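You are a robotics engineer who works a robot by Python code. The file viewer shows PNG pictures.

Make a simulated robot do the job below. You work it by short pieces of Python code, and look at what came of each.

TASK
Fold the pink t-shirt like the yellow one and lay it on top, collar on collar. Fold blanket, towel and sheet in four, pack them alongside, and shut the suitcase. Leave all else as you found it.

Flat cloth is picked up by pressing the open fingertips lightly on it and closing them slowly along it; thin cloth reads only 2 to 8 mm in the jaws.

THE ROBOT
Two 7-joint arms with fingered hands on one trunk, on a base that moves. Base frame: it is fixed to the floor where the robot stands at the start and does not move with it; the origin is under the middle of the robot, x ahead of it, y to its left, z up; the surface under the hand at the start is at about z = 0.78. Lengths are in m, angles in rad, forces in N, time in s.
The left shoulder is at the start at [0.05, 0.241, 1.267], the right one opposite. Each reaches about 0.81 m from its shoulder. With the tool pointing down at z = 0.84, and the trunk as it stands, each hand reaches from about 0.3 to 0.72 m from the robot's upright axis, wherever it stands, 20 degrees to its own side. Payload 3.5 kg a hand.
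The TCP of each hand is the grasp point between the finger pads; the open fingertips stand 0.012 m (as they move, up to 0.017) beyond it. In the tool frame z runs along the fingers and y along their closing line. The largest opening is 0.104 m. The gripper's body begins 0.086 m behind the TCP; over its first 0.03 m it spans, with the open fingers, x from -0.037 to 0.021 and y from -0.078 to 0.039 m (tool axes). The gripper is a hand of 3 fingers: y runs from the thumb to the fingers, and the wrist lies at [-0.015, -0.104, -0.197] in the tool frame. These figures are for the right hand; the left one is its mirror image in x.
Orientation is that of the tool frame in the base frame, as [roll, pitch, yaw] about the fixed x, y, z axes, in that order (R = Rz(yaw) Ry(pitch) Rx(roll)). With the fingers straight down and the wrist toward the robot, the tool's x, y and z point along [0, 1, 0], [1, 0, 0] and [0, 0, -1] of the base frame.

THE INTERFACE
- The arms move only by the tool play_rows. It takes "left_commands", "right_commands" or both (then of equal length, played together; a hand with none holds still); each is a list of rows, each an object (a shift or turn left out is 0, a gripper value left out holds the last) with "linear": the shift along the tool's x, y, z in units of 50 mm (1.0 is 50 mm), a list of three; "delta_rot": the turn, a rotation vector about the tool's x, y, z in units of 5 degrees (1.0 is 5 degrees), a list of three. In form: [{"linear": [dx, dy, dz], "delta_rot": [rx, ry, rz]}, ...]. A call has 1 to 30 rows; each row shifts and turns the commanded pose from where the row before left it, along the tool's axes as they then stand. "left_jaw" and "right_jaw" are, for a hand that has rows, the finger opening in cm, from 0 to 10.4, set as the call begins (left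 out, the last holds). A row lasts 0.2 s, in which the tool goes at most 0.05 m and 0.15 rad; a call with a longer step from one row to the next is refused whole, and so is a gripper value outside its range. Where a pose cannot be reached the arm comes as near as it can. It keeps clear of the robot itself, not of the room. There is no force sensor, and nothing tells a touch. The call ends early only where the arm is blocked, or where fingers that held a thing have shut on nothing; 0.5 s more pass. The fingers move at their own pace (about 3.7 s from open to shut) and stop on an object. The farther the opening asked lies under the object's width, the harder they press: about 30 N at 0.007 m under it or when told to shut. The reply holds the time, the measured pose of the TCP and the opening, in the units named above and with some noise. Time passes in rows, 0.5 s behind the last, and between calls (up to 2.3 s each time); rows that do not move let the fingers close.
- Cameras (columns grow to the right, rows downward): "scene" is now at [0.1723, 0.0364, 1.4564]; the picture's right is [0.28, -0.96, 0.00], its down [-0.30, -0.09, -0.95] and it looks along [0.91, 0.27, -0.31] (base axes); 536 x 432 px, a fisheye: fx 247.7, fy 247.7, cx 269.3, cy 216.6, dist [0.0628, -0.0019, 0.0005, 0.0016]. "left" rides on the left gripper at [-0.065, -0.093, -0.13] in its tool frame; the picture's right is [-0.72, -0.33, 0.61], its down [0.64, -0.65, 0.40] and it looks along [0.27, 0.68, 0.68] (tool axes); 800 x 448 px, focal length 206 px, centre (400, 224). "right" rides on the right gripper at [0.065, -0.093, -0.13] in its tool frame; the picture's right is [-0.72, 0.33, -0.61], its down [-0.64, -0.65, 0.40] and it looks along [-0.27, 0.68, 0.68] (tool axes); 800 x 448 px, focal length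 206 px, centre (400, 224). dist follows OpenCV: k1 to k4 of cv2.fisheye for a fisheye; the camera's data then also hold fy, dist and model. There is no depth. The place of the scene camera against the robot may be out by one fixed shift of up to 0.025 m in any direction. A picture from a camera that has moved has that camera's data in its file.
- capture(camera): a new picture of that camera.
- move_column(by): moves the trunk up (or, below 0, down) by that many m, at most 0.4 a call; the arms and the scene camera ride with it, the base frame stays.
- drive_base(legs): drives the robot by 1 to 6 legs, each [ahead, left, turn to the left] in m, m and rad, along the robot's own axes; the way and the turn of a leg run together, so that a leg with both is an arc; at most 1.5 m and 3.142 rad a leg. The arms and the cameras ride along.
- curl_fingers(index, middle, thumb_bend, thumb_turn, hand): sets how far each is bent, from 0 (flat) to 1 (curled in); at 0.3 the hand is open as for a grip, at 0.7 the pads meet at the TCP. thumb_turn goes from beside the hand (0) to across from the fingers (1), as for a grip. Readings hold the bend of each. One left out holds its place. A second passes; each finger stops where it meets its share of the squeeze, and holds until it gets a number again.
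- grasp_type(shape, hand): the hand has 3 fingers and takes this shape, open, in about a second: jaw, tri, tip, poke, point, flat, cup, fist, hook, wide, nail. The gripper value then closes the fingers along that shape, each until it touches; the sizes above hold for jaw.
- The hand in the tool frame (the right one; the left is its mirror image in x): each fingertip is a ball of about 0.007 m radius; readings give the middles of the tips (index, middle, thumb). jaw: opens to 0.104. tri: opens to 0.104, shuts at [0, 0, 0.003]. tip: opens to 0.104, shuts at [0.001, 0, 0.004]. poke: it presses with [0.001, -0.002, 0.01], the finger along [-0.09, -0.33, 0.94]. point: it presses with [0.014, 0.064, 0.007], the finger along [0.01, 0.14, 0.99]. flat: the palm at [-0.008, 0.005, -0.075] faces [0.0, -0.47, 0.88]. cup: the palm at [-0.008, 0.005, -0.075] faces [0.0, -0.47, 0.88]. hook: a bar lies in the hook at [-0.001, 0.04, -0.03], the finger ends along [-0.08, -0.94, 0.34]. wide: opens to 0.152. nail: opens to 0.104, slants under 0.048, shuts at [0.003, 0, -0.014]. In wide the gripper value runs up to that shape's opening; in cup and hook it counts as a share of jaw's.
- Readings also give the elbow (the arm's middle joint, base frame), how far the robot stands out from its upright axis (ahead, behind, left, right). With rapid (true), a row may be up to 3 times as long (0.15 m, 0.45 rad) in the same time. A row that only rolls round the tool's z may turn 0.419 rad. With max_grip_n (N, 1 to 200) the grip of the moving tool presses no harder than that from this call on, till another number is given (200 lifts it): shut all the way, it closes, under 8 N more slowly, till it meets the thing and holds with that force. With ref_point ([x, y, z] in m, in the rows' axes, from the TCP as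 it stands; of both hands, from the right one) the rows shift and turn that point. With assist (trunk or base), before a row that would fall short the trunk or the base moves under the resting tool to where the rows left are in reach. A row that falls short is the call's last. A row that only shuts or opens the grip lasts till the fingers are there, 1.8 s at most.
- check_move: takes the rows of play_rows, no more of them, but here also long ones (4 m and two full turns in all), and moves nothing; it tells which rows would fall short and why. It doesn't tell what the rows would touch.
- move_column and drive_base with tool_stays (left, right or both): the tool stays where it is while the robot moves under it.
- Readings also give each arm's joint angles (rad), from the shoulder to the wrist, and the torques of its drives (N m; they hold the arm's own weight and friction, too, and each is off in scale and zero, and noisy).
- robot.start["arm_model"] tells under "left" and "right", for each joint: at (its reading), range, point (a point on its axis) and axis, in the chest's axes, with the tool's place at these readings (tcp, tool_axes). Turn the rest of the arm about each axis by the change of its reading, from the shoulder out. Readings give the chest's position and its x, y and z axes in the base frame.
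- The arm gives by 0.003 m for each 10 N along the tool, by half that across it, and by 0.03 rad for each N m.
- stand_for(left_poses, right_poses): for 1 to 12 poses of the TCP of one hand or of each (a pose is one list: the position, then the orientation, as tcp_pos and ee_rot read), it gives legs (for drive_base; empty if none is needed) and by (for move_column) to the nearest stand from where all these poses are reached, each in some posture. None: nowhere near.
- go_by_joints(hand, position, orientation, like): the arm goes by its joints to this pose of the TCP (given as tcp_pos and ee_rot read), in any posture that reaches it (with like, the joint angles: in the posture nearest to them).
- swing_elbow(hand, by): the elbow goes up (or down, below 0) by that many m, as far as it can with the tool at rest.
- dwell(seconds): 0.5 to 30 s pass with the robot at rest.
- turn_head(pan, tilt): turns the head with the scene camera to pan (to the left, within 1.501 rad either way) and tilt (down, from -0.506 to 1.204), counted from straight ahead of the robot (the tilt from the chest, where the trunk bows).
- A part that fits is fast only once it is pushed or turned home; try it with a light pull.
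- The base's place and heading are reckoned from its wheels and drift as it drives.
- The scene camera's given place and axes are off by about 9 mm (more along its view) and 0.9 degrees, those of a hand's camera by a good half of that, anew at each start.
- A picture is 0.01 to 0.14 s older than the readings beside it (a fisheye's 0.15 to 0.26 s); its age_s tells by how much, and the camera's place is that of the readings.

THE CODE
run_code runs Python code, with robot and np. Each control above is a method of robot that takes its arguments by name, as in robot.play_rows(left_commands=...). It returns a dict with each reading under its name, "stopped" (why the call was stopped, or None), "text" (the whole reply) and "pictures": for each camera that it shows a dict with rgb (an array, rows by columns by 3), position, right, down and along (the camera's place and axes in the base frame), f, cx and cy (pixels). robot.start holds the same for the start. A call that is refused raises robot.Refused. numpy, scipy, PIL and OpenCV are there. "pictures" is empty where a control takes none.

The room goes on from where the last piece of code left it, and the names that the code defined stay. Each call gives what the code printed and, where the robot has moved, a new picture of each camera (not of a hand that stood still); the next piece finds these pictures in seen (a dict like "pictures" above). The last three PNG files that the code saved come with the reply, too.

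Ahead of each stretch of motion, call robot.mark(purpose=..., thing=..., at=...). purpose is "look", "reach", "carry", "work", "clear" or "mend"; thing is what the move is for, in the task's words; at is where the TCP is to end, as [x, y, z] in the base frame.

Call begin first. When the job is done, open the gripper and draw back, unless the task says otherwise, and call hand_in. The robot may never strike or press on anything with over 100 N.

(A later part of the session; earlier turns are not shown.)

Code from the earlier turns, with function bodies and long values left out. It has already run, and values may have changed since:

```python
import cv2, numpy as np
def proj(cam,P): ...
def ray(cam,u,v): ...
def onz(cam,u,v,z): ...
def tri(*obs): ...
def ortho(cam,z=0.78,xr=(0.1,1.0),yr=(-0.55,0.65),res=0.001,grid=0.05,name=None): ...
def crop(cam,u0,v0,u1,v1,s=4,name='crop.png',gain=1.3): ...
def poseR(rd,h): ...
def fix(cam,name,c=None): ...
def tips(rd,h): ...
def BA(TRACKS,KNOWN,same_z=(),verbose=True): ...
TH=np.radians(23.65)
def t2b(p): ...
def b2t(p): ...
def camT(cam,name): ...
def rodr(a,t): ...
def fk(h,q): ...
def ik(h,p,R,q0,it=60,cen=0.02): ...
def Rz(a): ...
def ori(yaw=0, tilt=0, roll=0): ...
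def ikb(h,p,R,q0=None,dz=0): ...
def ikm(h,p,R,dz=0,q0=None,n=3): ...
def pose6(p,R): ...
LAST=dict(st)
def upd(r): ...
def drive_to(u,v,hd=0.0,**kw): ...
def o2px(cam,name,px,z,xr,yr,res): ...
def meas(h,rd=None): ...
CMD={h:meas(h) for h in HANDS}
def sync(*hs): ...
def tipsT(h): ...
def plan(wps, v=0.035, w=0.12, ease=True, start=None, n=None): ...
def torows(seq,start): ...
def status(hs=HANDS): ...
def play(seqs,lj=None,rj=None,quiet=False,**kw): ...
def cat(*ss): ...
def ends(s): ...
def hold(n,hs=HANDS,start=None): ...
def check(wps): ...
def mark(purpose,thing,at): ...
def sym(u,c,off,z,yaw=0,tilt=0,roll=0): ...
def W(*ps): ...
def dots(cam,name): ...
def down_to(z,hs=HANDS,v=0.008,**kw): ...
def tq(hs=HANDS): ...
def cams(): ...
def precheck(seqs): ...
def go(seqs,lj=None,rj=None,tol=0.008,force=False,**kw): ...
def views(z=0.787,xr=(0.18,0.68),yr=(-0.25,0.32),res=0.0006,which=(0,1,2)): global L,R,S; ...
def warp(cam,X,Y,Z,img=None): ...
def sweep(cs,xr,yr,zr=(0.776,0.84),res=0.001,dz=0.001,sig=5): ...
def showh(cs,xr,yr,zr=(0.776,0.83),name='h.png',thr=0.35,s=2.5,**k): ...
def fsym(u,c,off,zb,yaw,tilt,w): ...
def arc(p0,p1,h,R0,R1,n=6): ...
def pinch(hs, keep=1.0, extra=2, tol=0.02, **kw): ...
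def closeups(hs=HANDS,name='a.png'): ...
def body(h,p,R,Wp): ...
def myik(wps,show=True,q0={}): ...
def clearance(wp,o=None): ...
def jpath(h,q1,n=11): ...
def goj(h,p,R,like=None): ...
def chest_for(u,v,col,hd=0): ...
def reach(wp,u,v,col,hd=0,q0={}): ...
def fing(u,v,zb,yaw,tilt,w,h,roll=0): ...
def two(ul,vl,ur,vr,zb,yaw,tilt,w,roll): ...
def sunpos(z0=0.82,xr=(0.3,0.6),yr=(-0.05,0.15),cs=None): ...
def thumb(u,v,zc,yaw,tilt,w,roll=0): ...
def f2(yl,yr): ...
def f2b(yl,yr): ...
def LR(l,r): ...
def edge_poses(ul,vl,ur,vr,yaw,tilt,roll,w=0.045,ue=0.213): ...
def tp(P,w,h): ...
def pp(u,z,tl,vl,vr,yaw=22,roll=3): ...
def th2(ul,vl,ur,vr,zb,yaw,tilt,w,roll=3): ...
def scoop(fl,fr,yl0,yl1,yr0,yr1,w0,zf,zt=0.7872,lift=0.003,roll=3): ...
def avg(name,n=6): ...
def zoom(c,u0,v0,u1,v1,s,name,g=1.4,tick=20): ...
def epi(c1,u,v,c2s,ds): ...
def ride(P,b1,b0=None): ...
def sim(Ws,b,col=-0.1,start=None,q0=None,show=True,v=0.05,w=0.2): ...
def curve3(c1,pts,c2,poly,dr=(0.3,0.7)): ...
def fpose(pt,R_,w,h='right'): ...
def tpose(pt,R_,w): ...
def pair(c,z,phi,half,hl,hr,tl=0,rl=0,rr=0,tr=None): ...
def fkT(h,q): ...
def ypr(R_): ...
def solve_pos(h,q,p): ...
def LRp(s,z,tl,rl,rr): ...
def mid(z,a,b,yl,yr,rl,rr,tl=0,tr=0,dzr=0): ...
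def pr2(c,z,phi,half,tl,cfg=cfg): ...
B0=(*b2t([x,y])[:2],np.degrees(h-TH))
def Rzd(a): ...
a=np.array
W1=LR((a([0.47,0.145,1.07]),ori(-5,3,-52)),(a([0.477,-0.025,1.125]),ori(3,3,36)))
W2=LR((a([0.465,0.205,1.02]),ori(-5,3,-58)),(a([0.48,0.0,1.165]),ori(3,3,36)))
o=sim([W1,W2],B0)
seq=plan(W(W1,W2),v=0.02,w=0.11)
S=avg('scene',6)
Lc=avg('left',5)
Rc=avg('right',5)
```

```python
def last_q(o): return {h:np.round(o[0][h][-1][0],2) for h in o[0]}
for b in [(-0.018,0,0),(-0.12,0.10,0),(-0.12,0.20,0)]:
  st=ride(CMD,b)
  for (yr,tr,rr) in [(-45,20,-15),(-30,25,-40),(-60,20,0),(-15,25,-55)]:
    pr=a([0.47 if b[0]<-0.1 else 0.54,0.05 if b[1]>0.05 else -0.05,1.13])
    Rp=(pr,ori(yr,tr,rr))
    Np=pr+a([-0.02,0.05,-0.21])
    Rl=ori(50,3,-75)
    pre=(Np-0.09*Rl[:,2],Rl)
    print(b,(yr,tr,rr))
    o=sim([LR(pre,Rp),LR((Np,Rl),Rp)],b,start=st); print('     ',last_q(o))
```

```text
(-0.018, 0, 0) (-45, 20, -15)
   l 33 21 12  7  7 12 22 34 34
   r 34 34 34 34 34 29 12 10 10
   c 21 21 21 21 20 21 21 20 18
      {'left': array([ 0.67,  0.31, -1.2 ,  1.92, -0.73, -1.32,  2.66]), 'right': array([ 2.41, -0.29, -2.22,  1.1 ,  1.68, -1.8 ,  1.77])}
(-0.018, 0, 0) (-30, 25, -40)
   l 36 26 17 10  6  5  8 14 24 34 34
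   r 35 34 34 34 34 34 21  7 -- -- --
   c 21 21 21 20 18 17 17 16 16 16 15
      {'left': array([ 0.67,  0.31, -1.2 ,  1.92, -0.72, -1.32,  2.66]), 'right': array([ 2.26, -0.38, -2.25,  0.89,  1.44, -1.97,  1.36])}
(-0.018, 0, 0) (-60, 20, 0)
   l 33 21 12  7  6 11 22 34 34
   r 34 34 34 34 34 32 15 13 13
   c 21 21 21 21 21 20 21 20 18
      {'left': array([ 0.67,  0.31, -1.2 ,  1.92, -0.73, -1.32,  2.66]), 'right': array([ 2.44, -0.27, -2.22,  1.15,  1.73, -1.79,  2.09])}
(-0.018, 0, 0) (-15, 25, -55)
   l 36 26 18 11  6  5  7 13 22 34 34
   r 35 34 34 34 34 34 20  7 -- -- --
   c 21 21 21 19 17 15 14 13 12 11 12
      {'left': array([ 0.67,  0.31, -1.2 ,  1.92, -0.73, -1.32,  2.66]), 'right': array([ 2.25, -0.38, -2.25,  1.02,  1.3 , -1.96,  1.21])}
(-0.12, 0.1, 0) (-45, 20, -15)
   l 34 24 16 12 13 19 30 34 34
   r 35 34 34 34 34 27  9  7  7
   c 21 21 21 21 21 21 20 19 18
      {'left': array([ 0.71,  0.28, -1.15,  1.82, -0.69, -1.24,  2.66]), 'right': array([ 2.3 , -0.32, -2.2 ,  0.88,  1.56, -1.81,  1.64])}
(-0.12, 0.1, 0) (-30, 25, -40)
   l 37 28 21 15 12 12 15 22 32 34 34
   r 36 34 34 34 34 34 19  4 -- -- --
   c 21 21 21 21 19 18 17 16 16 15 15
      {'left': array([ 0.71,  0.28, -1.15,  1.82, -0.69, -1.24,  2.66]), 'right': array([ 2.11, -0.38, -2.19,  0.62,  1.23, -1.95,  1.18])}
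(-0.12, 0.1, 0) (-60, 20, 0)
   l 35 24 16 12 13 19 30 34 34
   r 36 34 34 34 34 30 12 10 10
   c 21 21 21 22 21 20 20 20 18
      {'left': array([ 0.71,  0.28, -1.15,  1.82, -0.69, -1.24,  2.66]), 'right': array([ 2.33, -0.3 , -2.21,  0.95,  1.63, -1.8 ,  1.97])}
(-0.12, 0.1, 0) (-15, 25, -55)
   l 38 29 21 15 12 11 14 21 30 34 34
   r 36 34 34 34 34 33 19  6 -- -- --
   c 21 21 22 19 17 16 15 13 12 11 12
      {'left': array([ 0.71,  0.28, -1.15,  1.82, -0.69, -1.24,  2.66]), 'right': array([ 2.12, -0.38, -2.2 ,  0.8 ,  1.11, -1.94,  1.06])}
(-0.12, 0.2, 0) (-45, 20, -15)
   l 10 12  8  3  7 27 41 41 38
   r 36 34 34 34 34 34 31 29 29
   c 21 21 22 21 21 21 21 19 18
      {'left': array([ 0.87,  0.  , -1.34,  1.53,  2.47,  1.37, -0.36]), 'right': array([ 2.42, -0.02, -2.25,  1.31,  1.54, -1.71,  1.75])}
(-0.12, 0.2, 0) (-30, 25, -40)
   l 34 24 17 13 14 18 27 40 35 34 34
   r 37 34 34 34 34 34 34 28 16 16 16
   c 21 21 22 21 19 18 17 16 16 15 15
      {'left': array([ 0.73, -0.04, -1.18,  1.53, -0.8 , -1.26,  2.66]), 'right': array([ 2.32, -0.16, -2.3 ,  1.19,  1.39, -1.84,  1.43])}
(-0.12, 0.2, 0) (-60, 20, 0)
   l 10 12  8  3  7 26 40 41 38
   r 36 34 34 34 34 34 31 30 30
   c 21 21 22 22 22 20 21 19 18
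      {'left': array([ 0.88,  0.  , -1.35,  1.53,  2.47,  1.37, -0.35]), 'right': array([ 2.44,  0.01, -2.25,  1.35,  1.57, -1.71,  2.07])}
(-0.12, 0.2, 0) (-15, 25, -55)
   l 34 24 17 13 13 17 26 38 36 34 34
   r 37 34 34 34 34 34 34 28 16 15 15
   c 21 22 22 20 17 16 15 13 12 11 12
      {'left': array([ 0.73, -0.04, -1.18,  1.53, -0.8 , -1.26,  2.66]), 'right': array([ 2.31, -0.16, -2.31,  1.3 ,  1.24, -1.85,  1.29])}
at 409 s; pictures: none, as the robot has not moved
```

```python
b=(-0.14,0.06,0)
st=ride(CMD,b); print(st['left'][0],st['right'][0])
pr=a([0.42,-0.10,1.16])
for (yr,tr,rr) in [(-45,20,-15),(-55,20,-10),(-40,25,-30)]:
    Rp=(pr,ori(yr,tr,rr))
    Np=pr+a([-0.02,0.05,-0.21])
    Rl=ori(50,3,-65)
    w1=(a([0.36,0.14,1.0]),ori(10,8,-35))
    pre=(Np-0.10*Rl[:,2]+a([0,0.03,0]),ori(35,5,-45))
    Rm=(a([0.39,-0.02,1.165]),ori(-20,10,15))
    print((yr,tr,rr))
    o=sim([LR(w1,Rm),LR(pre,Rp),LR((Np,Rl),Rp)],b,start=st)
    for x in o[0]['left']: print('    ',x[0])
    print(last_q(o))
```

```text
[0.343 0.268 1.02 ] [0.358 0.063 1.165]
(-45, 20, -15)
   l 32 23 19 18 17 17 22 14 18 34
   r 34 34 34 34 34 34 33 29 29 29
   c 20 20 15 14 14 15 15 15 17 16
     [ 1.981  1.267 -2.03   2.184  1.074 -0.289  1.534]
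     [ 1.832  1.111 -1.832  2.277  0.653 -0.642  1.968]
     [ 1.822  0.902 -1.79   2.313  0.559 -0.99   2.122]
     [ 1.782  0.756 -1.762  2.324  0.492 -1.199  2.289]
     [ 1.739  0.63  -1.741  2.339  0.443 -1.39   2.447]
     [ 1.699  0.496 -1.724  2.336  0.417 -1.577  2.586]
     [ 1.645  0.353 -1.698  2.29   0.399 -1.744  2.693]
     [ 1.479  0.228 -1.632  2.192  0.221 -1.866  2.702]
     [ 1.198  0.114 -1.503  1.987 -0.132 -1.821  2.59 ]
     [ 1.053 -0.028 -1.44   1.679 -0.37  -1.659  2.657]
{'left': array([ 1.05, -0.03, -1.44,  1.68, -0.37, -1.66,  2.66]), 'right': array([ 2.56,  0.03, -2.26,  1.44,  1.62, -1.71,  1.77])}
(-55, 20, -10)
   l 32 23 19 18 17 17 21 14 18 34
   r 34 34 34 34 34 34 31 25 25 25
   c 20 19 15 14 14 15 15 15 17 16
     [ 1.965  1.263 -2.012  2.19   1.035 -0.304  1.572]
     [ 1.826  1.094 -1.823  2.282  0.637 -0.673  1.987]
     [ 1.822  0.876 -1.786  2.314  0.557 -1.029  2.133]
     [ 1.777  0.745 -1.759  2.325  0.487 -1.214  2.301]
     [ 1.737  0.626 -1.74   2.339  0.442 -1.395  2.45 ]
     [ 1.699  0.501 -1.724  2.337  0.417 -1.572  2.581]
     [ 1.652  0.365 -1.703  2.297  0.401 -1.732  2.688]
     [ 1.496  0.238 -1.638  2.204  0.244 -1.862  2.705]
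     [ 1.215  0.122 -1.513  1.997 -0.113 -1.826  2.6  ]
     [ 1.053 -0.028 -1.44   1.679 -0.37  -1.659  2.657]
{'left': array([ 1.05, -0.03, -1.44,  1.68, -0.37, -1.66,  2.66]), 'right': array([ 2.55, -0.01, -2.29,  1.37,  1.69, -1.75,  1.88])}
(-40, 25, -30)
   l 32 23 19 19 17 17 18 22 14 18 34
   r 34 34 34 34 34 34 33 23 17 17 17
   c 20 19 15 13 13 13 13 12 12 14 16
     [ 1.972  1.265 -2.02   2.189  1.052 -0.296  1.556]
     [ 1.826  1.102 -1.826  2.279  0.644 -0.654  1.978]
     [ 1.82   0.895 -1.787  2.313  0.558 -1.     2.124]
     [ 1.786  0.77  -1.764  2.321  0.501 -1.175  2.265]
     [ 1.751  0.67  -1.746  2.334  0.457 -1.327  2.395]
     [ 1.719  0.571 -1.732  2.342  0.428 -1.477  2.511]
     [ 1.687  0.464 -1.719  2.332  0.412 -1.622  2.617]
     [ 1.641  0.347 -1.696  2.288  0.397 -1.753  2.697]
     [ 1.483  0.234 -1.633  2.197  0.226 -1.864  2.702]
     [ 1.204  0.12  -1.507  1.99  -0.125 -1.82   2.595]
     [ 1.054 -0.028 -1.44   1.679 -0.37  -1.659  2.657]
{'left': array([ 1.05, -0.03, -1.44,  1.68, -0.37, -1.66,  2.66]), 'right': array([ 2.49, -0.11, -2.33,  1.31,  1.58, -1.83,  1.6 ])}
at 409 s; pictures: none, as the robot has not moved
```

```python
mark('reach','sheet corner',[0.40,0.0,0.95])
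drive_to(-0.14,0.06,0.0); sync()
print(CMD['left'][0],CMD['right'][0])
w1=(a([0.355,0.20,1.01]),ori(8,8,-38)); w2=(a([0.365,0.135,0.99]),ori(25,6,-42))
Rm=(a([0.40,0.01,1.165]),ori(-22,11,12)); Rp=(a([0.44,-0.05,1.16]),ori(-50,20,-15))
seq=plan(W(LR(w1,Rm),LR(w2,Rp)),v=0.03,w=0.11)
go(cat(seq,hold(2,start=ends(seq))))
print(LAST['right_joint angles'],LAST['left_joint angles'],LAST['right_fingertips'],LAST['left_elbow'])
```

```text
base [-0.144  0.061] -0.04
[0.343 0.269 1.021] [0.358 0.064 1.166]
t 414.5 rows 18
  left p [0.365 0.135 0.99 ] err mm [-0.2  0.2 -0.1] rot err deg [ 0.2 -0.3 -0.2] w 0.036 tips z [0.994 0.982 0.985] bend [0.56, 0.56, 0.57, 1.0]
  right p [ 0.44 -0.05  1.16] err mm [-0.3  0.  -0.4] rot err deg [ 0.1 -0.2  0.1] w 0.0 tips z [1.156 1.157 1.153] bend [0.7, 0.72, 0.7, 1.0]
[2.257, -0.084, -1.941, 1.068, 1.306, -2.012, 1.667] [1.714, 0.77, -1.765, 2.335, 0.386, -1.295, 2.461] [[0.0052, 0.0006, 0.0027], [-0.0107, -0.0022, 0.0045], [-0.0016, -0.0087, 0.0045]] [-0.041, 0.518, 1.157]
at 415 s; pictures: scene, right, left
```

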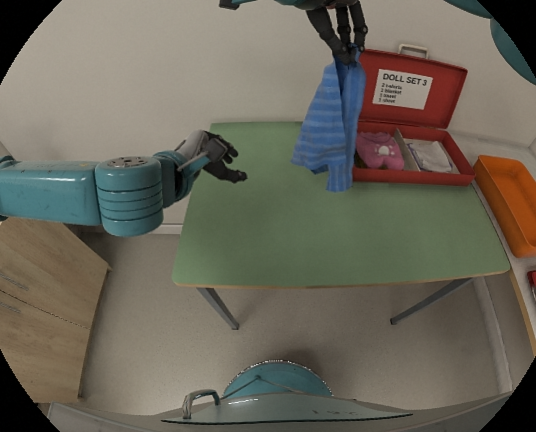

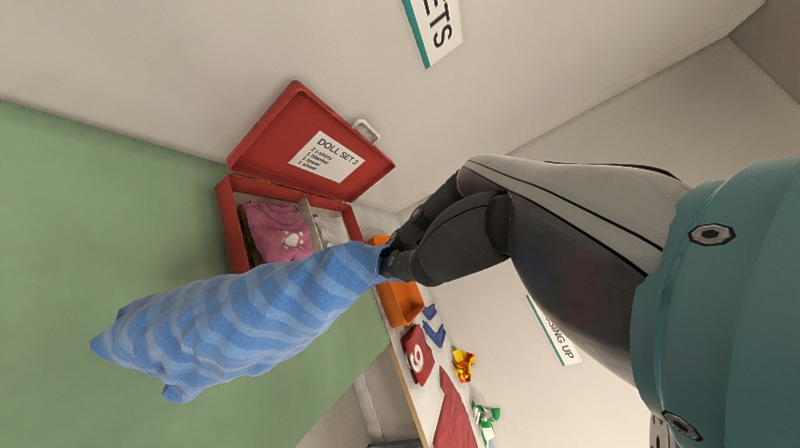

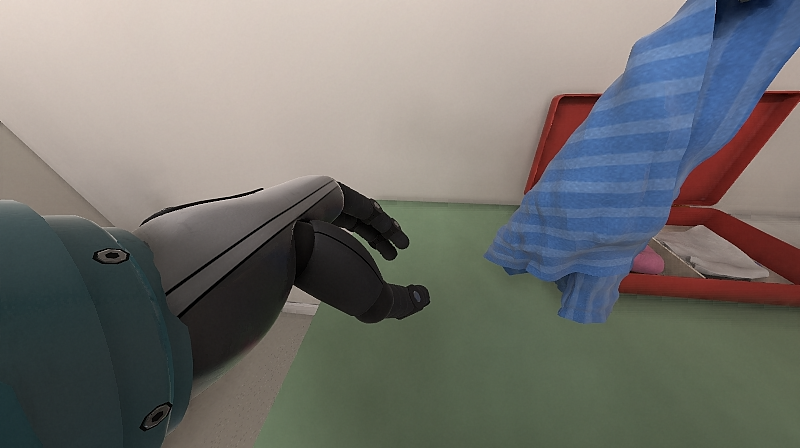

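```python
S=avg('scene',4); S=avg('scene',6); Lc=avg('left',5); Rc=avg('right',5)
zoom(S,280,40,380,200,7,'s.png',1.7,10)
zoom(Rc,80,225,410,415,3.8,'r.png',1.5,20)
zoom(Lc,470,0,800,335,3.4,'l.png',1.5,20)
```

```text
at 417 s; pictures: s.png, r.png, l.png
```

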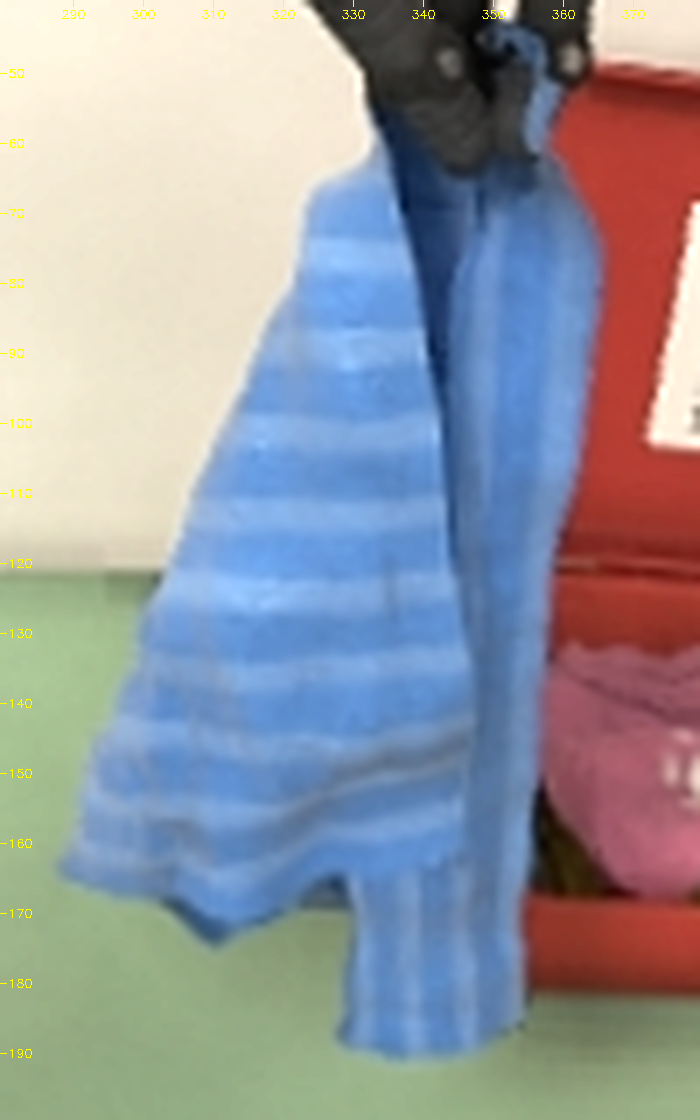

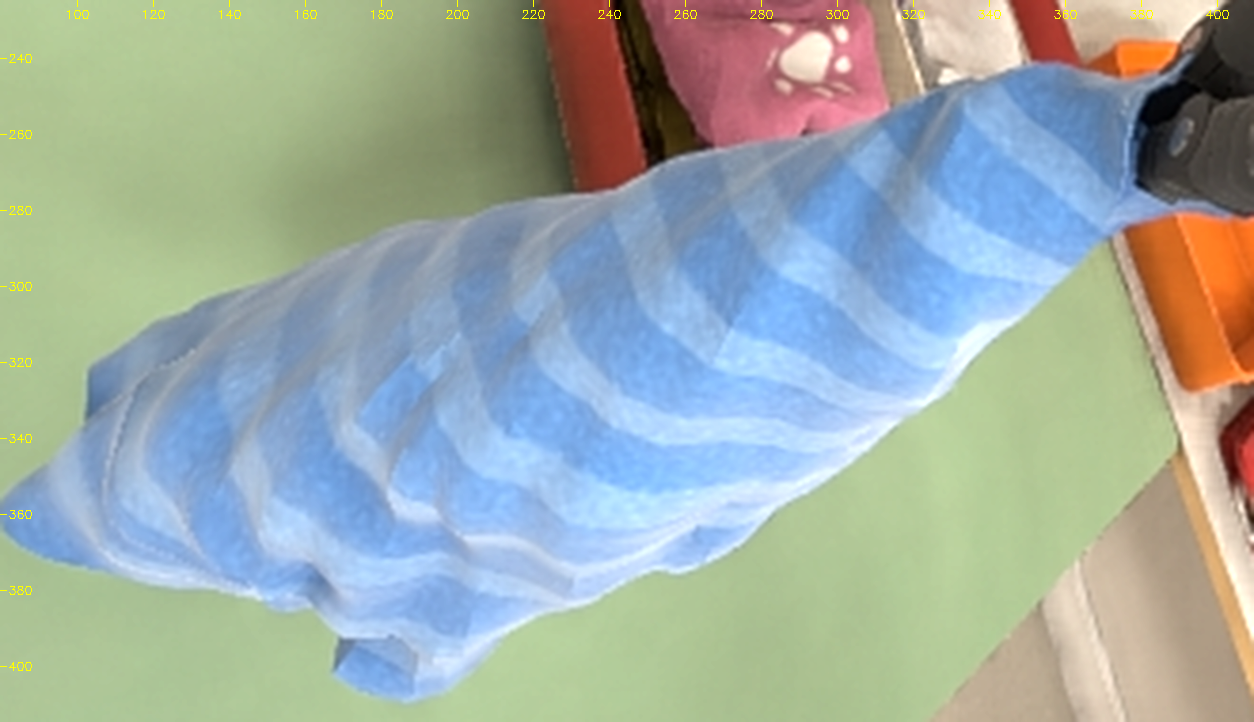

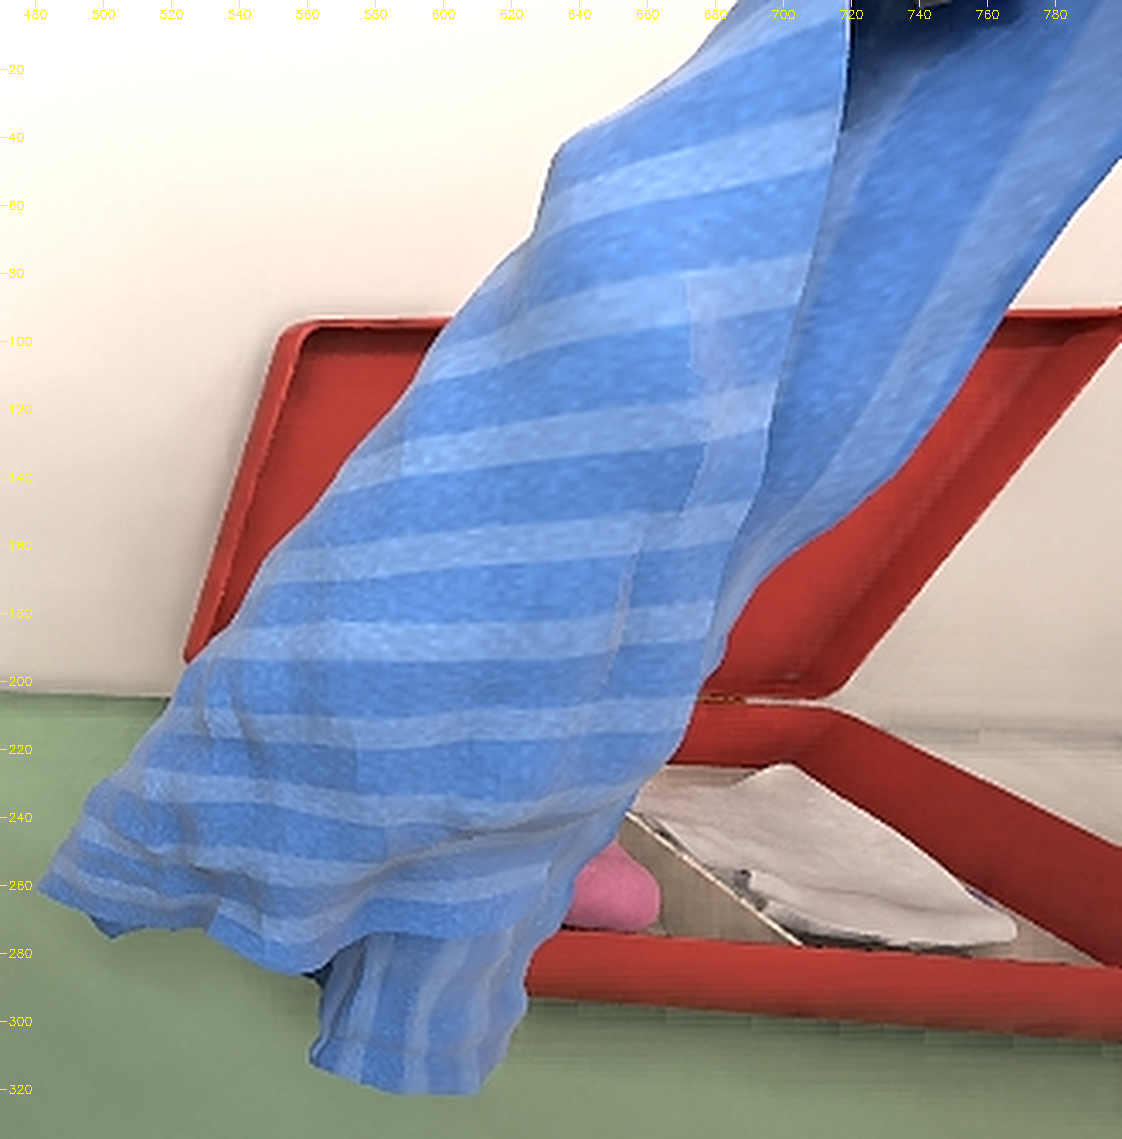

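```python
for o_ in [((S,327.8,188.5),(Lc,560,311)),((S,327.8,188.5),(Lc,560,311),(Rc,167,400)),((S,330,166),(Lc,570,277)),((S,354,186),(Lc,624,293)),((S,354,186),(Lc,611,320)),((S,340,190.5),(Lc,592,321)),((S,345,162),(Lc,625,268)),((S,288,163),(Lc,481,261),(Rc,80,360)),((S,310,174),(Lc,502,276)),((S,320,167),(Lc,557,286))]:
    p=tri(*o_); print([x[1:] for x in o_],p,'S',proj(S,p[0]),'L',proj(Lc,p[0]),'R',proj(Rc,p[0]))
print('hem')
r=curve3(Lc,[(719,20),(712,60),(703,100),(695,140),(680,180),(672,210),(655,240),(632,262)],S,[(335,62),(338,78),(341,95),(344,118),(347,135),(347,146),(345,162)],dr=(0.15,0.5))
zoom(Lc,535,245,655,335,9,'l.png',1.6,10)
zoom(Rc,140,365,240,415,10,'r.png',1.5,10)
zoom(S,305,145,365,200,16,'s.png',1.7,5)
print(Lc['position'],Rc['position'],S['position'])
```

```text
[(327.8, 188.5), (560, 311)] (array([ 0.403, -0.049,  0.88 ]), [0.0008, 0.0008]) S [327.929 188.175] L [559.775 311.599] R [211.126 373.434]
[(327.8, 188.5), (560, 311), (167, 400)] (array([ 0.396, -0.033,  0.887]), [0.0136, 0.0095, 0.0225]) S [321.518 188.26 ] L [550.599 312.509] R [197.744 387.611]
[(330, 166), (570, 277)] (array([ 0.419, -0.047,  0.929]), [0.0024, 0.0024]) S [329.736 167.097] L [570.501 274.958] R [230.695 350.973]
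[(354, 186), (624, 293)] (array([ 0.403, -0.105,  0.906]), [0.0116, 0.0116]) S [354.774 180.683] L [623.491 303.629] R [269.613 345.528]
[(354, 186), (611, 320)] (array([ 0.402, -0.107,  0.882]), [0.0055, 0.0055]) S [353.074 188.261] L [612.731 315.7  ] R [260.35  349.377]
[(340, 190.5), (592, 321)] (array([ 0.389, -0.073,  0.889]), [0.0, 0.0]) S [340.006 190.485] L [591.989 321.03 ] R [239.507 372.5  ]
[(345, 162), (625, 268)] (array([ 0.399, -0.07 ,  0.964]), [0.0012, 0.0012]) S [345.077 161.398] L [624.869 269.259] R [273.606 351.206]
[(288, 163), (481, 261), (80, 360)] (array([0.461, 0.038, 0.9  ]), [0.0007, 0.002, 0.0017]) S [288.025 163.299] L [479.658 260.309] R [ 83.718 359.456]
[(310, 174), (502, 276)] (array([ 0.5  , -0.024,  0.826]), [0.001, 0.001]) S [309.871 174.374] L [502.202 275.445] R [148.355 314.095]
[(320, 167), (557, 286)] (array([ 0.399, -0.021,  0.941]), [0.0053, 0.0053]) S [319.165 169.513] L [558.714 281.151] R [210.64  382.896]
hem
(719, 20) [ 0.419 -0.029  1.136] 0.0 [337.  71.]
(712, 60) [ 0.414 -0.033  1.119] 0.1 [339.  83.]
(703, 100) [ 0.409 -0.039  1.101] 0.1 [341.  95.]
(695, 140) [ 0.402 -0.044  1.08 ] 0.2 [343. 108.]
(680, 180) [ 0.399 -0.051  1.055] 0.1 [345. 122.]
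(672, 210) [ 0.395 -0.058  1.033] 0.1 [347. 134.]
(655, 240) [ 0.394 -0.064  1.005] 0.2 [347. 147.]
(632, 262) [ 0.398 -0.068  0.975] 0.1 [346. 158.]
[0.25  0.125 1.12 ] [0.426 0.104 1.226] [0.043 0.069 1.286]
at 417 s; pictures: l.png, r.png, s.png
```

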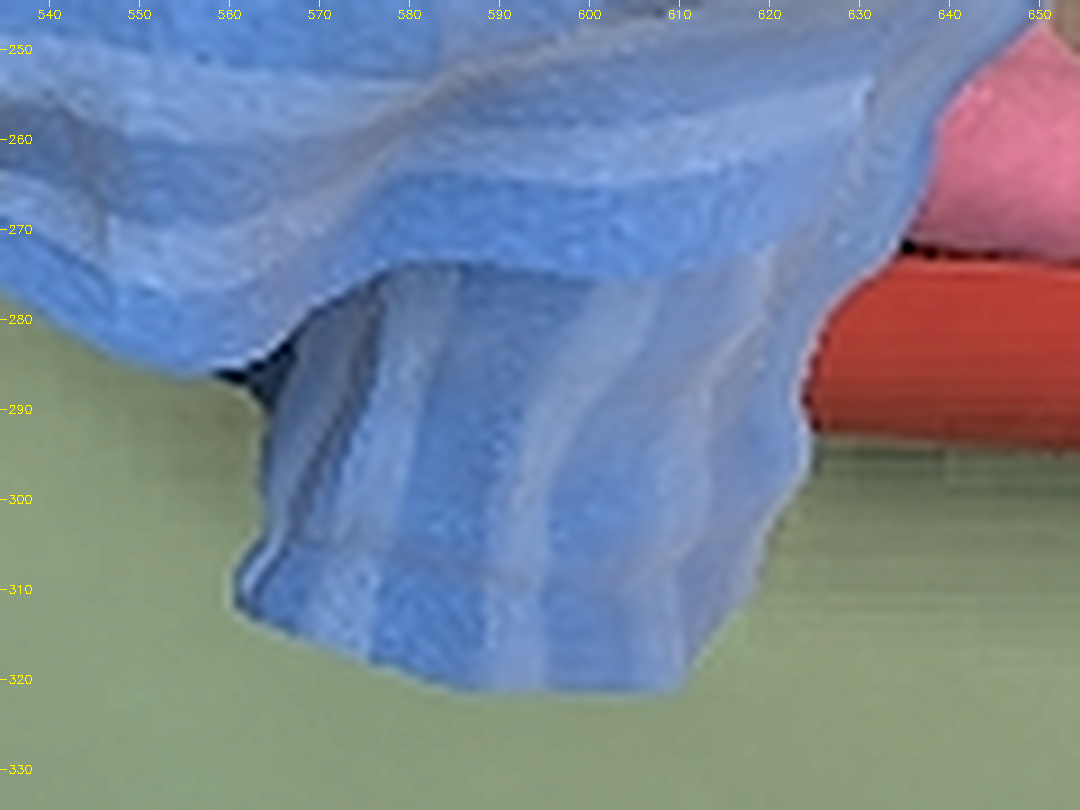

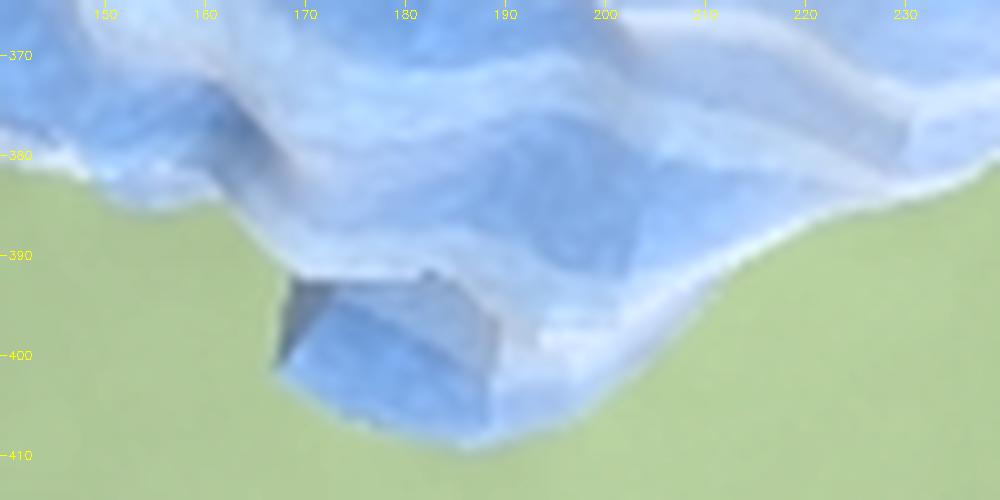

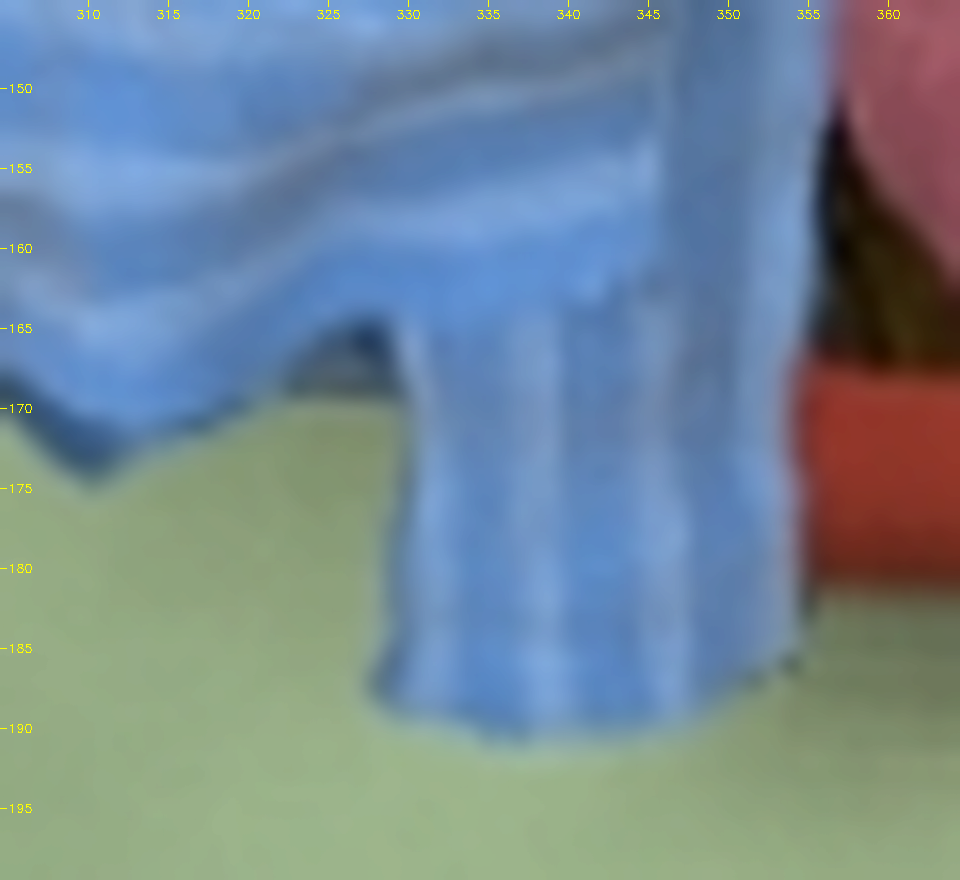

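```python
b=tuple(B0)
Lh=CMD['left']
ws=[(a([0.33,-0.085,1.15]),ori(-35,15,-5)),(a([0.37,-0.07,1.115]),ori(-33,18,-5)),(a([0.47,-0.03,1.05]),ori(-28,24,-2)),(a([0.545,0.0,0.97]),ori(-20,30,2)),(a([0.58,0.015,0.905]),ori(-12,34,5))]
Ls=[(a([0.36,0.15,0.99]),ori(22,8,-36)),(a([0.355,0.155,0.985]),ori(20,12,-30)),(a([0.35,0.155,0.975]),ori(18,18,-24)),(a([0.345,0.15,0.96]),ori(16,24,-18)),(a([0.34,0.14,0.94]),ori(15,30,-14))]
print(b)
o=sim([LR(l,r) for l,r in zip(Ls,ws)],b)
for x in o[0]['right']: print('    ',x[0])
print(last_q(o))
```

```text
(np.float64(-0.018158200786998684), np.float64(-0.00307404362022408), np.float64(-0.04413884061008262))
   l  2 -- -- -- -- -- -- -- -- -- -- -- --
   r 26 19 17 18 20 26 32 33 30 30 31 33 33
   c 12 11 10 11 11  9  9  9  7  7  6  5  5
     [ 2.699 -0.074 -2.211  1.598  1.84  -1.738  1.96 ]
     [ 2.769  0.028 -2.04   1.874  1.886 -1.787  2.14 ]
     [ 2.787  0.082 -1.905  2.025  1.927 -1.814  2.256]
     [ 2.782  0.108 -1.812  2.109  1.941 -1.816  2.324]
     [ 2.764  0.126 -1.759  2.156  1.918 -1.799  2.355]
     [ 2.706  0.054 -1.843  2.134  1.795 -1.742  2.375]
     [ 2.637 -0.018 -1.945  2.075  1.653 -1.677  2.382]
     [ 2.53  -0.066 -2.01   1.99   1.498 -1.659  2.374]
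     [ 2.391 -0.094 -2.048  1.897  1.323 -1.672  2.356]
     [ 2.237 -0.094 -2.078  1.828  1.106 -1.673  2.334]
     [ 2.069 -0.082 -2.095  1.746  0.872 -1.667  2.292]
     [ 1.926 -0.066 -2.131  1.672  0.646 -1.606  2.27 ]
     [ 1.812 -0.064 -2.205  1.585  0.446 -1.497  2.299]
{'left': array([ 0.3 ,  0.69, -1.11,  2.49, -0.74, -1.76,  1.23]), 'right': array([ 1.81, -0.06, -2.21,  1.59,  0.45, -1.5 ,  2.3 ])}
at 417 s; pictures: none, as the robot has not moved
```

```python
def base_now():
    x,y,hd=LAST['robot x, y, heading']
    p=b2t(np.array([x,y,0.0]))
    return (float(p[0]),float(p[1]),float(np.degrees(hd)-np.degrees(TH) if TH<2 else np.degrees(hd)-TH))
B0=base_now(); print(B0,TH)
o=sim([LR(l,r) for l,r in zip(Ls,ws)],B0)
for x in o[0]['right']: print('    ',x[0])
print(last_q(o))
```

```text
(-0.14391764408328817, 0.06149733101132103, -0.04413884061008133) 0.4127703680966589
   l 18 17 16 15 14 13 13 13 14 15 19
   r 30 29 33 40 42 37 34 34 34 34 34
   c 11 11 10  9  9  8  7  6  6  5  5
     [ 2.658  0.044 -2.203  1.638  1.717 -1.693  1.919]
     [ 2.671  0.239 -2.072  1.911  1.628 -1.698  2.01 ]
     [ 2.633  0.311 -2.033  2.003  1.536 -1.667  2.032]
     [ 2.535  0.231 -2.096  1.92   1.414 -1.606  2.056]
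     [ 2.453  0.171 -2.143  1.828  1.307 -1.541  2.063]
     [ 2.368  0.109 -2.186  1.712  1.209 -1.474  2.061]
     [ 2.272  0.061 -2.221  1.602  1.099 -1.409  2.065]
     [ 2.144  0.048 -2.221  1.501  0.937 -1.353  2.064]
     [ 2.013  0.033 -2.22   1.388  0.773 -1.283  2.069]
     [ 1.883  0.032 -2.219  1.282  0.589 -1.182  2.09 ]
     [ 1.747  0.03  -2.219  1.154  0.389 -1.056  2.135]
{'left': array([ 1.95,  0.29, -2.25,  2.32,  0.33, -1.75,  2.55]), 'right': array([ 1.75,  0.03, -2.22,  1.15,  0.39, -1.06,  2.13])}
at 417 s; pictures: none, as the robot has not moved
```

```python
Ls=[(a([0.37,0.16,0.99]),ori(22,8,-36)),(a([0.372,0.168,0.985]),ori(20,12,-31)),(a([0.375,0.178,0.975]),ori(18,18,-26)),(a([0.378,0.184,0.96]),ori(15,24,-21)),(a([0.38,0.185,0.945]),ori(12,28,-18))]
o=sim([LR(l,r) for l,r in zip(Ls,ws)],B0)
mark('work','sheet',ws[-1][0])
s1=plan(W(LR(Ls[0],ws[0])),v=0.025,w=0.1)
s2=plan(W(*[LR(l,r) for l,r in zip(Ls[1:],ws[1:])]),v=0.025,w=0.1,start=ends(s1))
go(cat(s1,s2))
print(LAST['right_joint angles'],LAST['left_joint angles'],LAST['right_fingertips'])
```

```text
l 18 19 19 19 19 18 18 18 19 20 21
   r 30 29 33 40 42 37 34 34 34 34 34
   c 11 11 11  9  8  9  8  7  7  6  6
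t 422.6 rows 25
  left p [0.38  0.185 0.945] err mm [-0.  -0.4 -0.4] rot err deg [-0.1 -0.1 -0.2] w 0.036 tips z [0.955 0.95  0.93 ] bend [0.56, 0.56, 0.57, 1.0]
  right p [0.58  0.014 0.904] err mm [ 0.2 -0.9 -0.8] rot err deg [-0.1  0.1  0. ] w 0.0 tips z [0.902 0.899 0.895] bend [0.71, 0.72, 0.7, 1.0]
[1.649, 0.091, -2.033, 1.162, 0.272, -1.103, 2.009] [1.731, 0.735, -2.016, 2.304, 0.065, -1.431, 2.168] [[0.0053, -0.0012, 0.0026], [-0.0105, -0.0014, 0.0043], [-0.0023, -0.0089, 0.0045]]
at 423 s; pictures: scene, right, left
```

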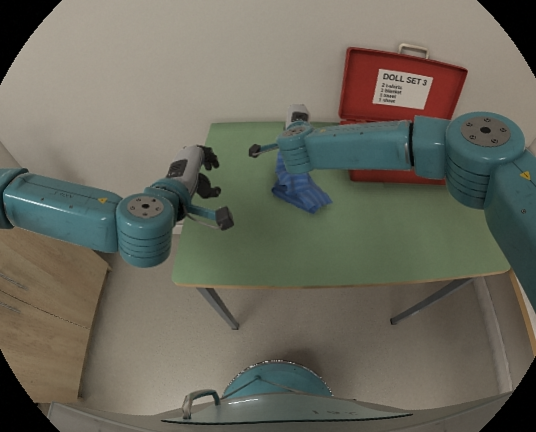

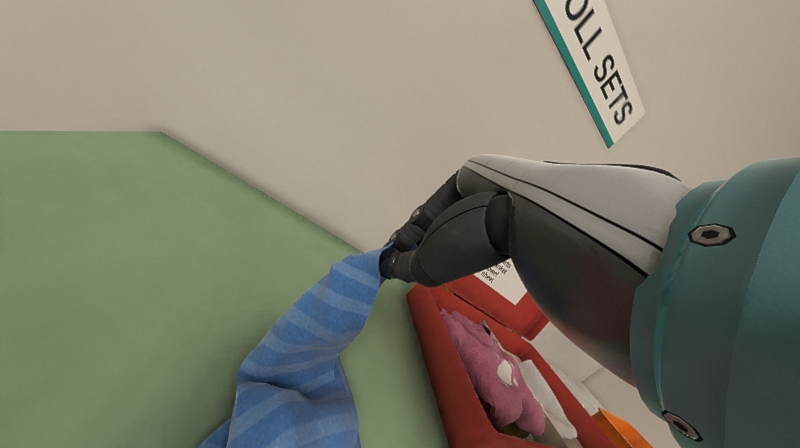

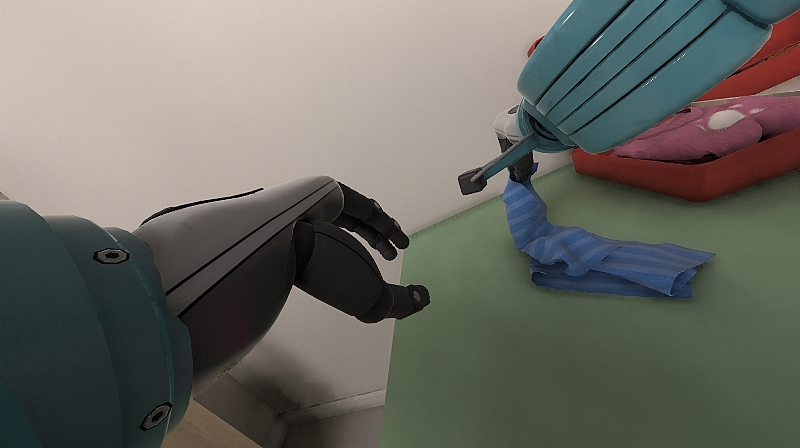

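```python
S=avg('scene',8); Lc=avg('left',6); Rc=avg('right',5)
zoom(S,260,145,345,222,13,'s.png',1.8,5)
zoom(Rc,180,235,410,448,4.6,'r.png',1.7,20)
zoom(Lc,490,165,730,310,5.4,'l.png',2.0,20)
```

```text
at 423 s; pictures: s.png, r.png, l.png
```

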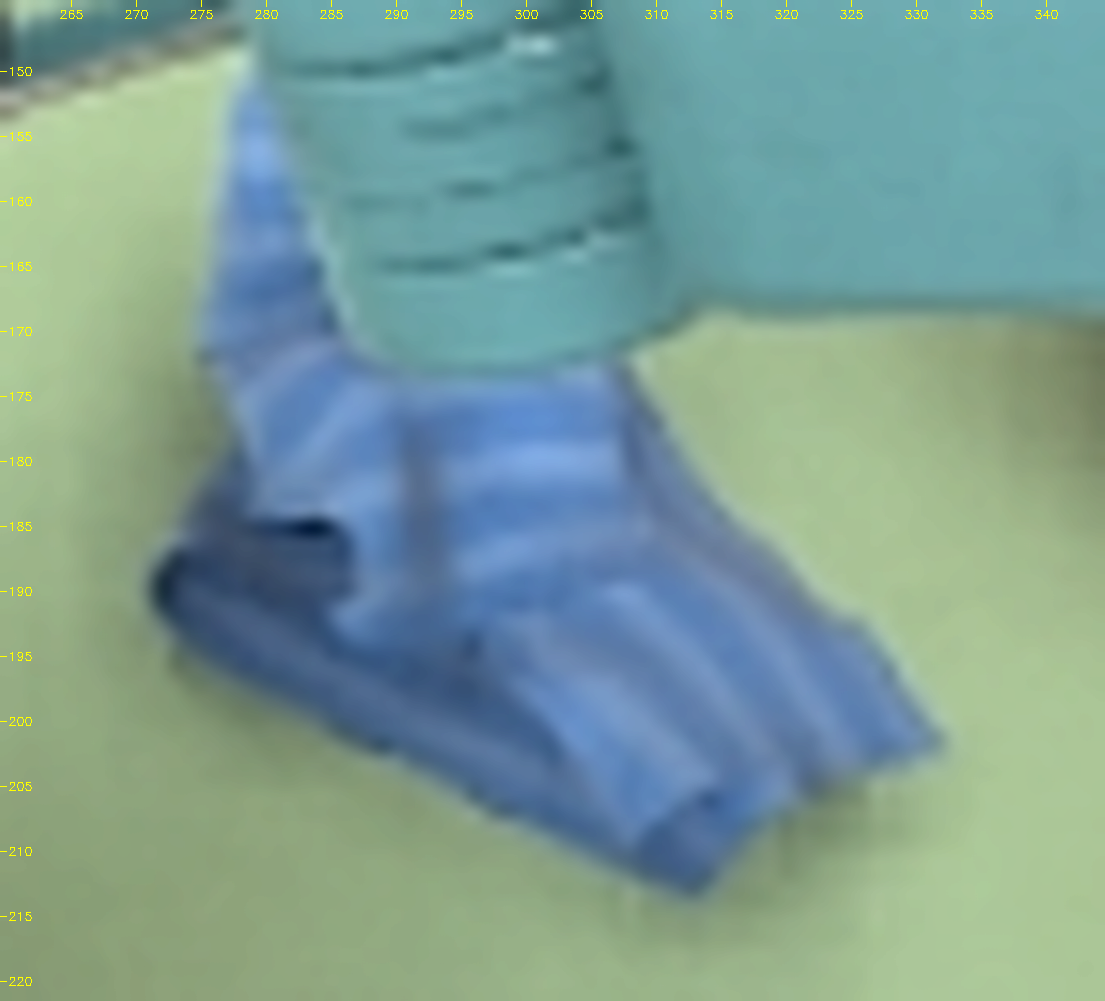

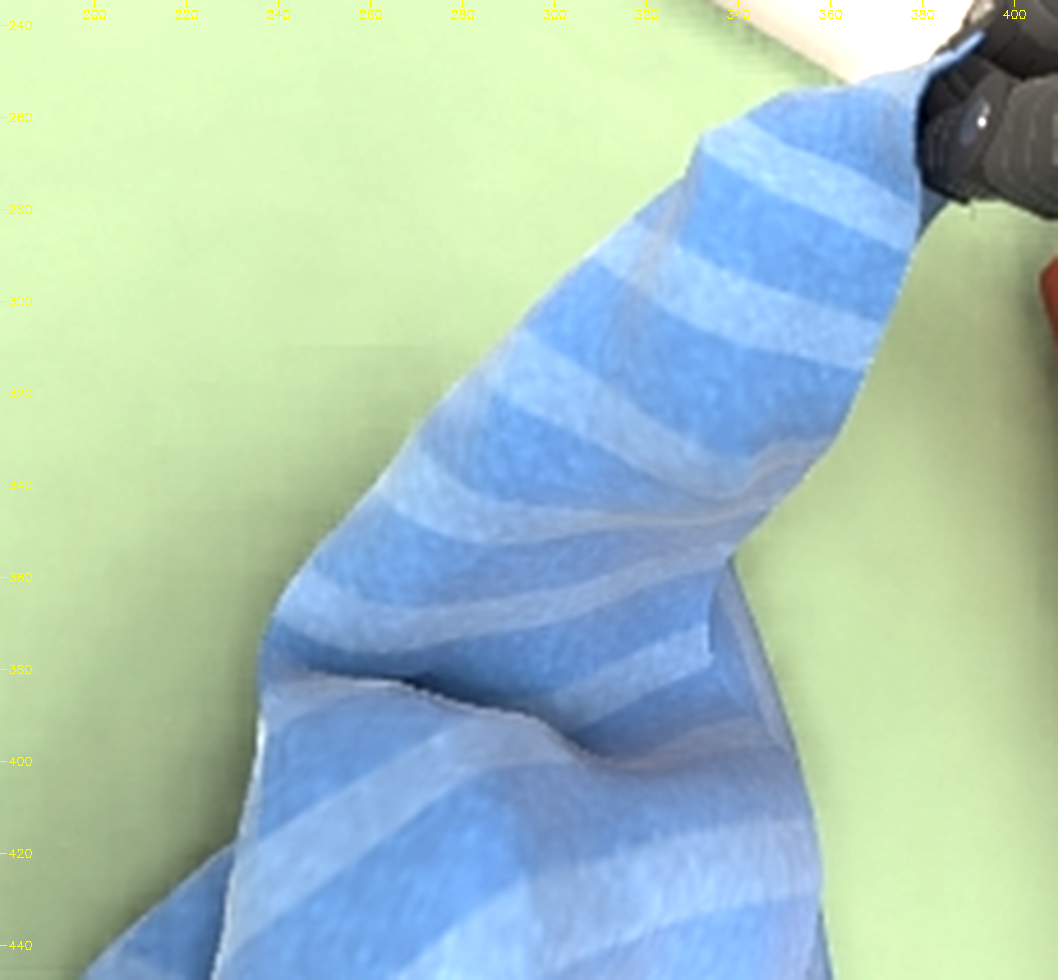

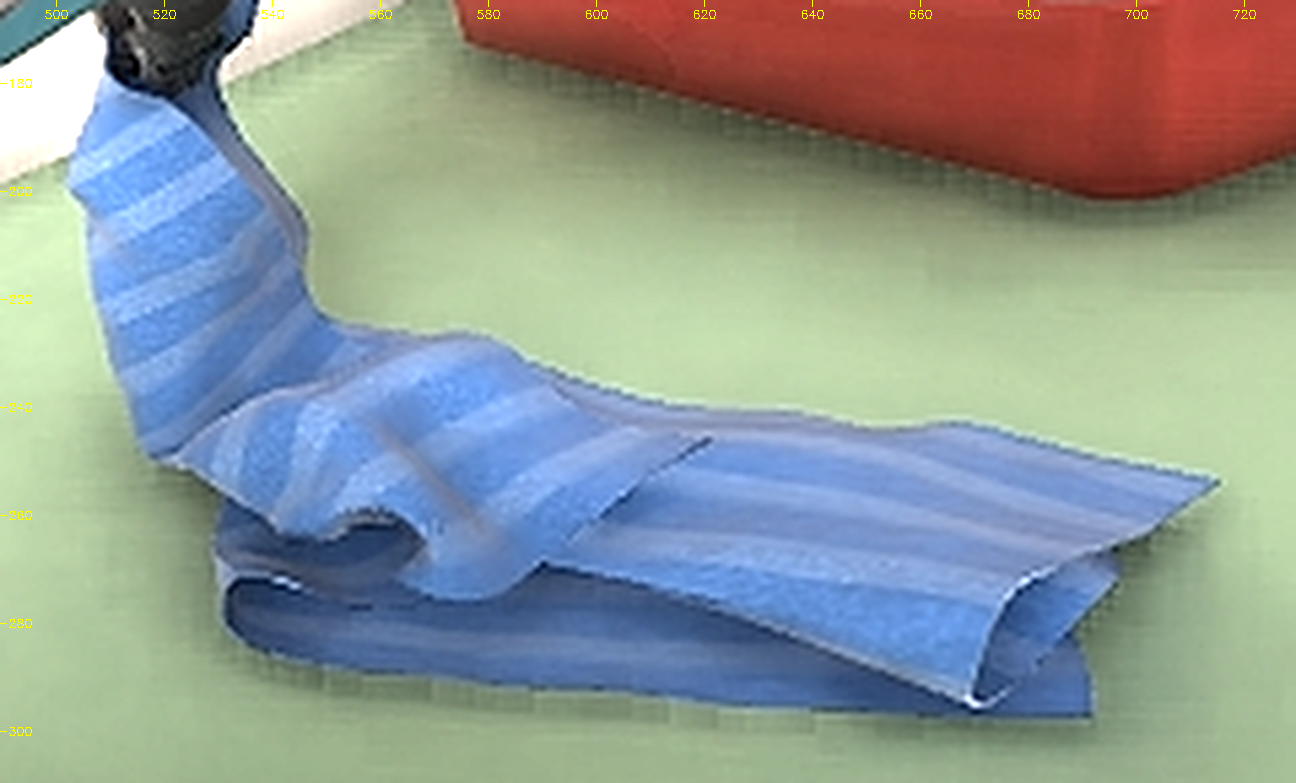

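```python
for nm,o_ in [('N',((S,309.5,188),(Lc,621.5,245.8))),('Q',((S,332,202),(Lc,716,254))),('M',((S,313,213.5),(Lc,692,297.5))),('fold',((S,308,209),(Lc,670,295.5))),('edge-valley',((S,296,193),(Lc,590,269))),('edge-low',((S,288,195),(Lc,575,276))),('arch',((S,285,184.5),(Lc,560,259))),('left',((S,279,184.5),(Lc,544,264.5))),('turn',((S,271.5,190),(Lc,531,277)))]:
    p=tri(*o_); print(nm,p,'R',proj(Rc,p[0]),'on table L',onz(Lc,*o_[1][1:],0.782))
r=curve3(Lc,[(615,249),(605,256),(597,263),(590,269),(583,274),(575,276),(568,272),(568,265),(563,259),(555,260),(548,264)],S,[(309.5,188),(304,190),(299,192),(296,194),(291,196),(287,194),(285,191),(287,188),(286,185),(282,184.5),(279,184.5)],dr=(0.2,0.5))
zoom(Lc,535,220,645,290,12,'l.png',2.0,10)
print(Lc['position'])
```

```text
N (array([ 0.461, -0.021,  0.813]), [0.0017, 0.0017]) R [370.789 584.826] on table L [ 0.491 -0.043  0.782]
Q (array([ 0.434, -0.08 ,  0.79 ]), [0.0011, 0.0011]) R [443.999 693.666] on table L [ 0.439 -0.086  0.782]
M (array([ 0.401, -0.027,  0.787]), [0.0006, 0.0006]) R [ 336.921 1163.664] on table L [ 0.403 -0.03   0.782]
fold (array([ 0.406, -0.014,  0.794]), [0.0033, 0.0033]) R [ 304.862 1133.751] on table L [ 0.411 -0.02   0.782]
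edge-valley (array([0.465, 0.012, 0.79 ]), [0.0009, 0.0009]) R [272.931 601.072] on table L [0.471 0.008 0.782]
edge-low (array([0.454, 0.034, 0.796]), [0.0002, 0.0002]) R [204.056 675.946] on table L [0.468 0.028 0.782]
arch (array([0.464, 0.041, 0.822]), [0.0022, 0.0022]) R [234.484 586.059] on table L [0.505 0.024 0.782]
left (array([0.474, 0.056, 0.812]), [0.0015, 0.0015]) R [190.356 548.216] on table L [0.505 0.046 0.782]
turn (array([0.465, 0.077, 0.805]), [0.0011, 0.0011]) R [ 70.162 627.665] on table L [0.49  0.071 0.782]
(615, 249) [0.374 0.042 0.894] 0.0 [287. 194.]
(605, 256) [0.447 0.004 0.818] 0.0 [300. 191.]
(597, 263) [0.454 0.009 0.805] 0.0 [298. 193.]
(590, 269) [0.467 0.01  0.786] 0.0 [297. 194.]
(583, 274) [0.485 0.01  0.763] 0.0 [296. 194.]
(575, 276) [ 0.539 -0.004  0.706] 0.0 [298. 193.]
(568, 272) [0.456 0.039 0.804] 0.0 [286. 192.]
(568, 265) [0.446 0.042 0.824] 0.0 [285. 190.]
(563, 259) [0.461 0.038 0.82 ] 0.0 [287. 187.]
(555, 260) [0.481 0.039 0.805] 0.0 [286. 185.]
(548, 264) [0.499 0.042 0.786] 0.0 [284. 185.]
[0.237 0.132 1.028]
at 423 s; pictures: l.png
```

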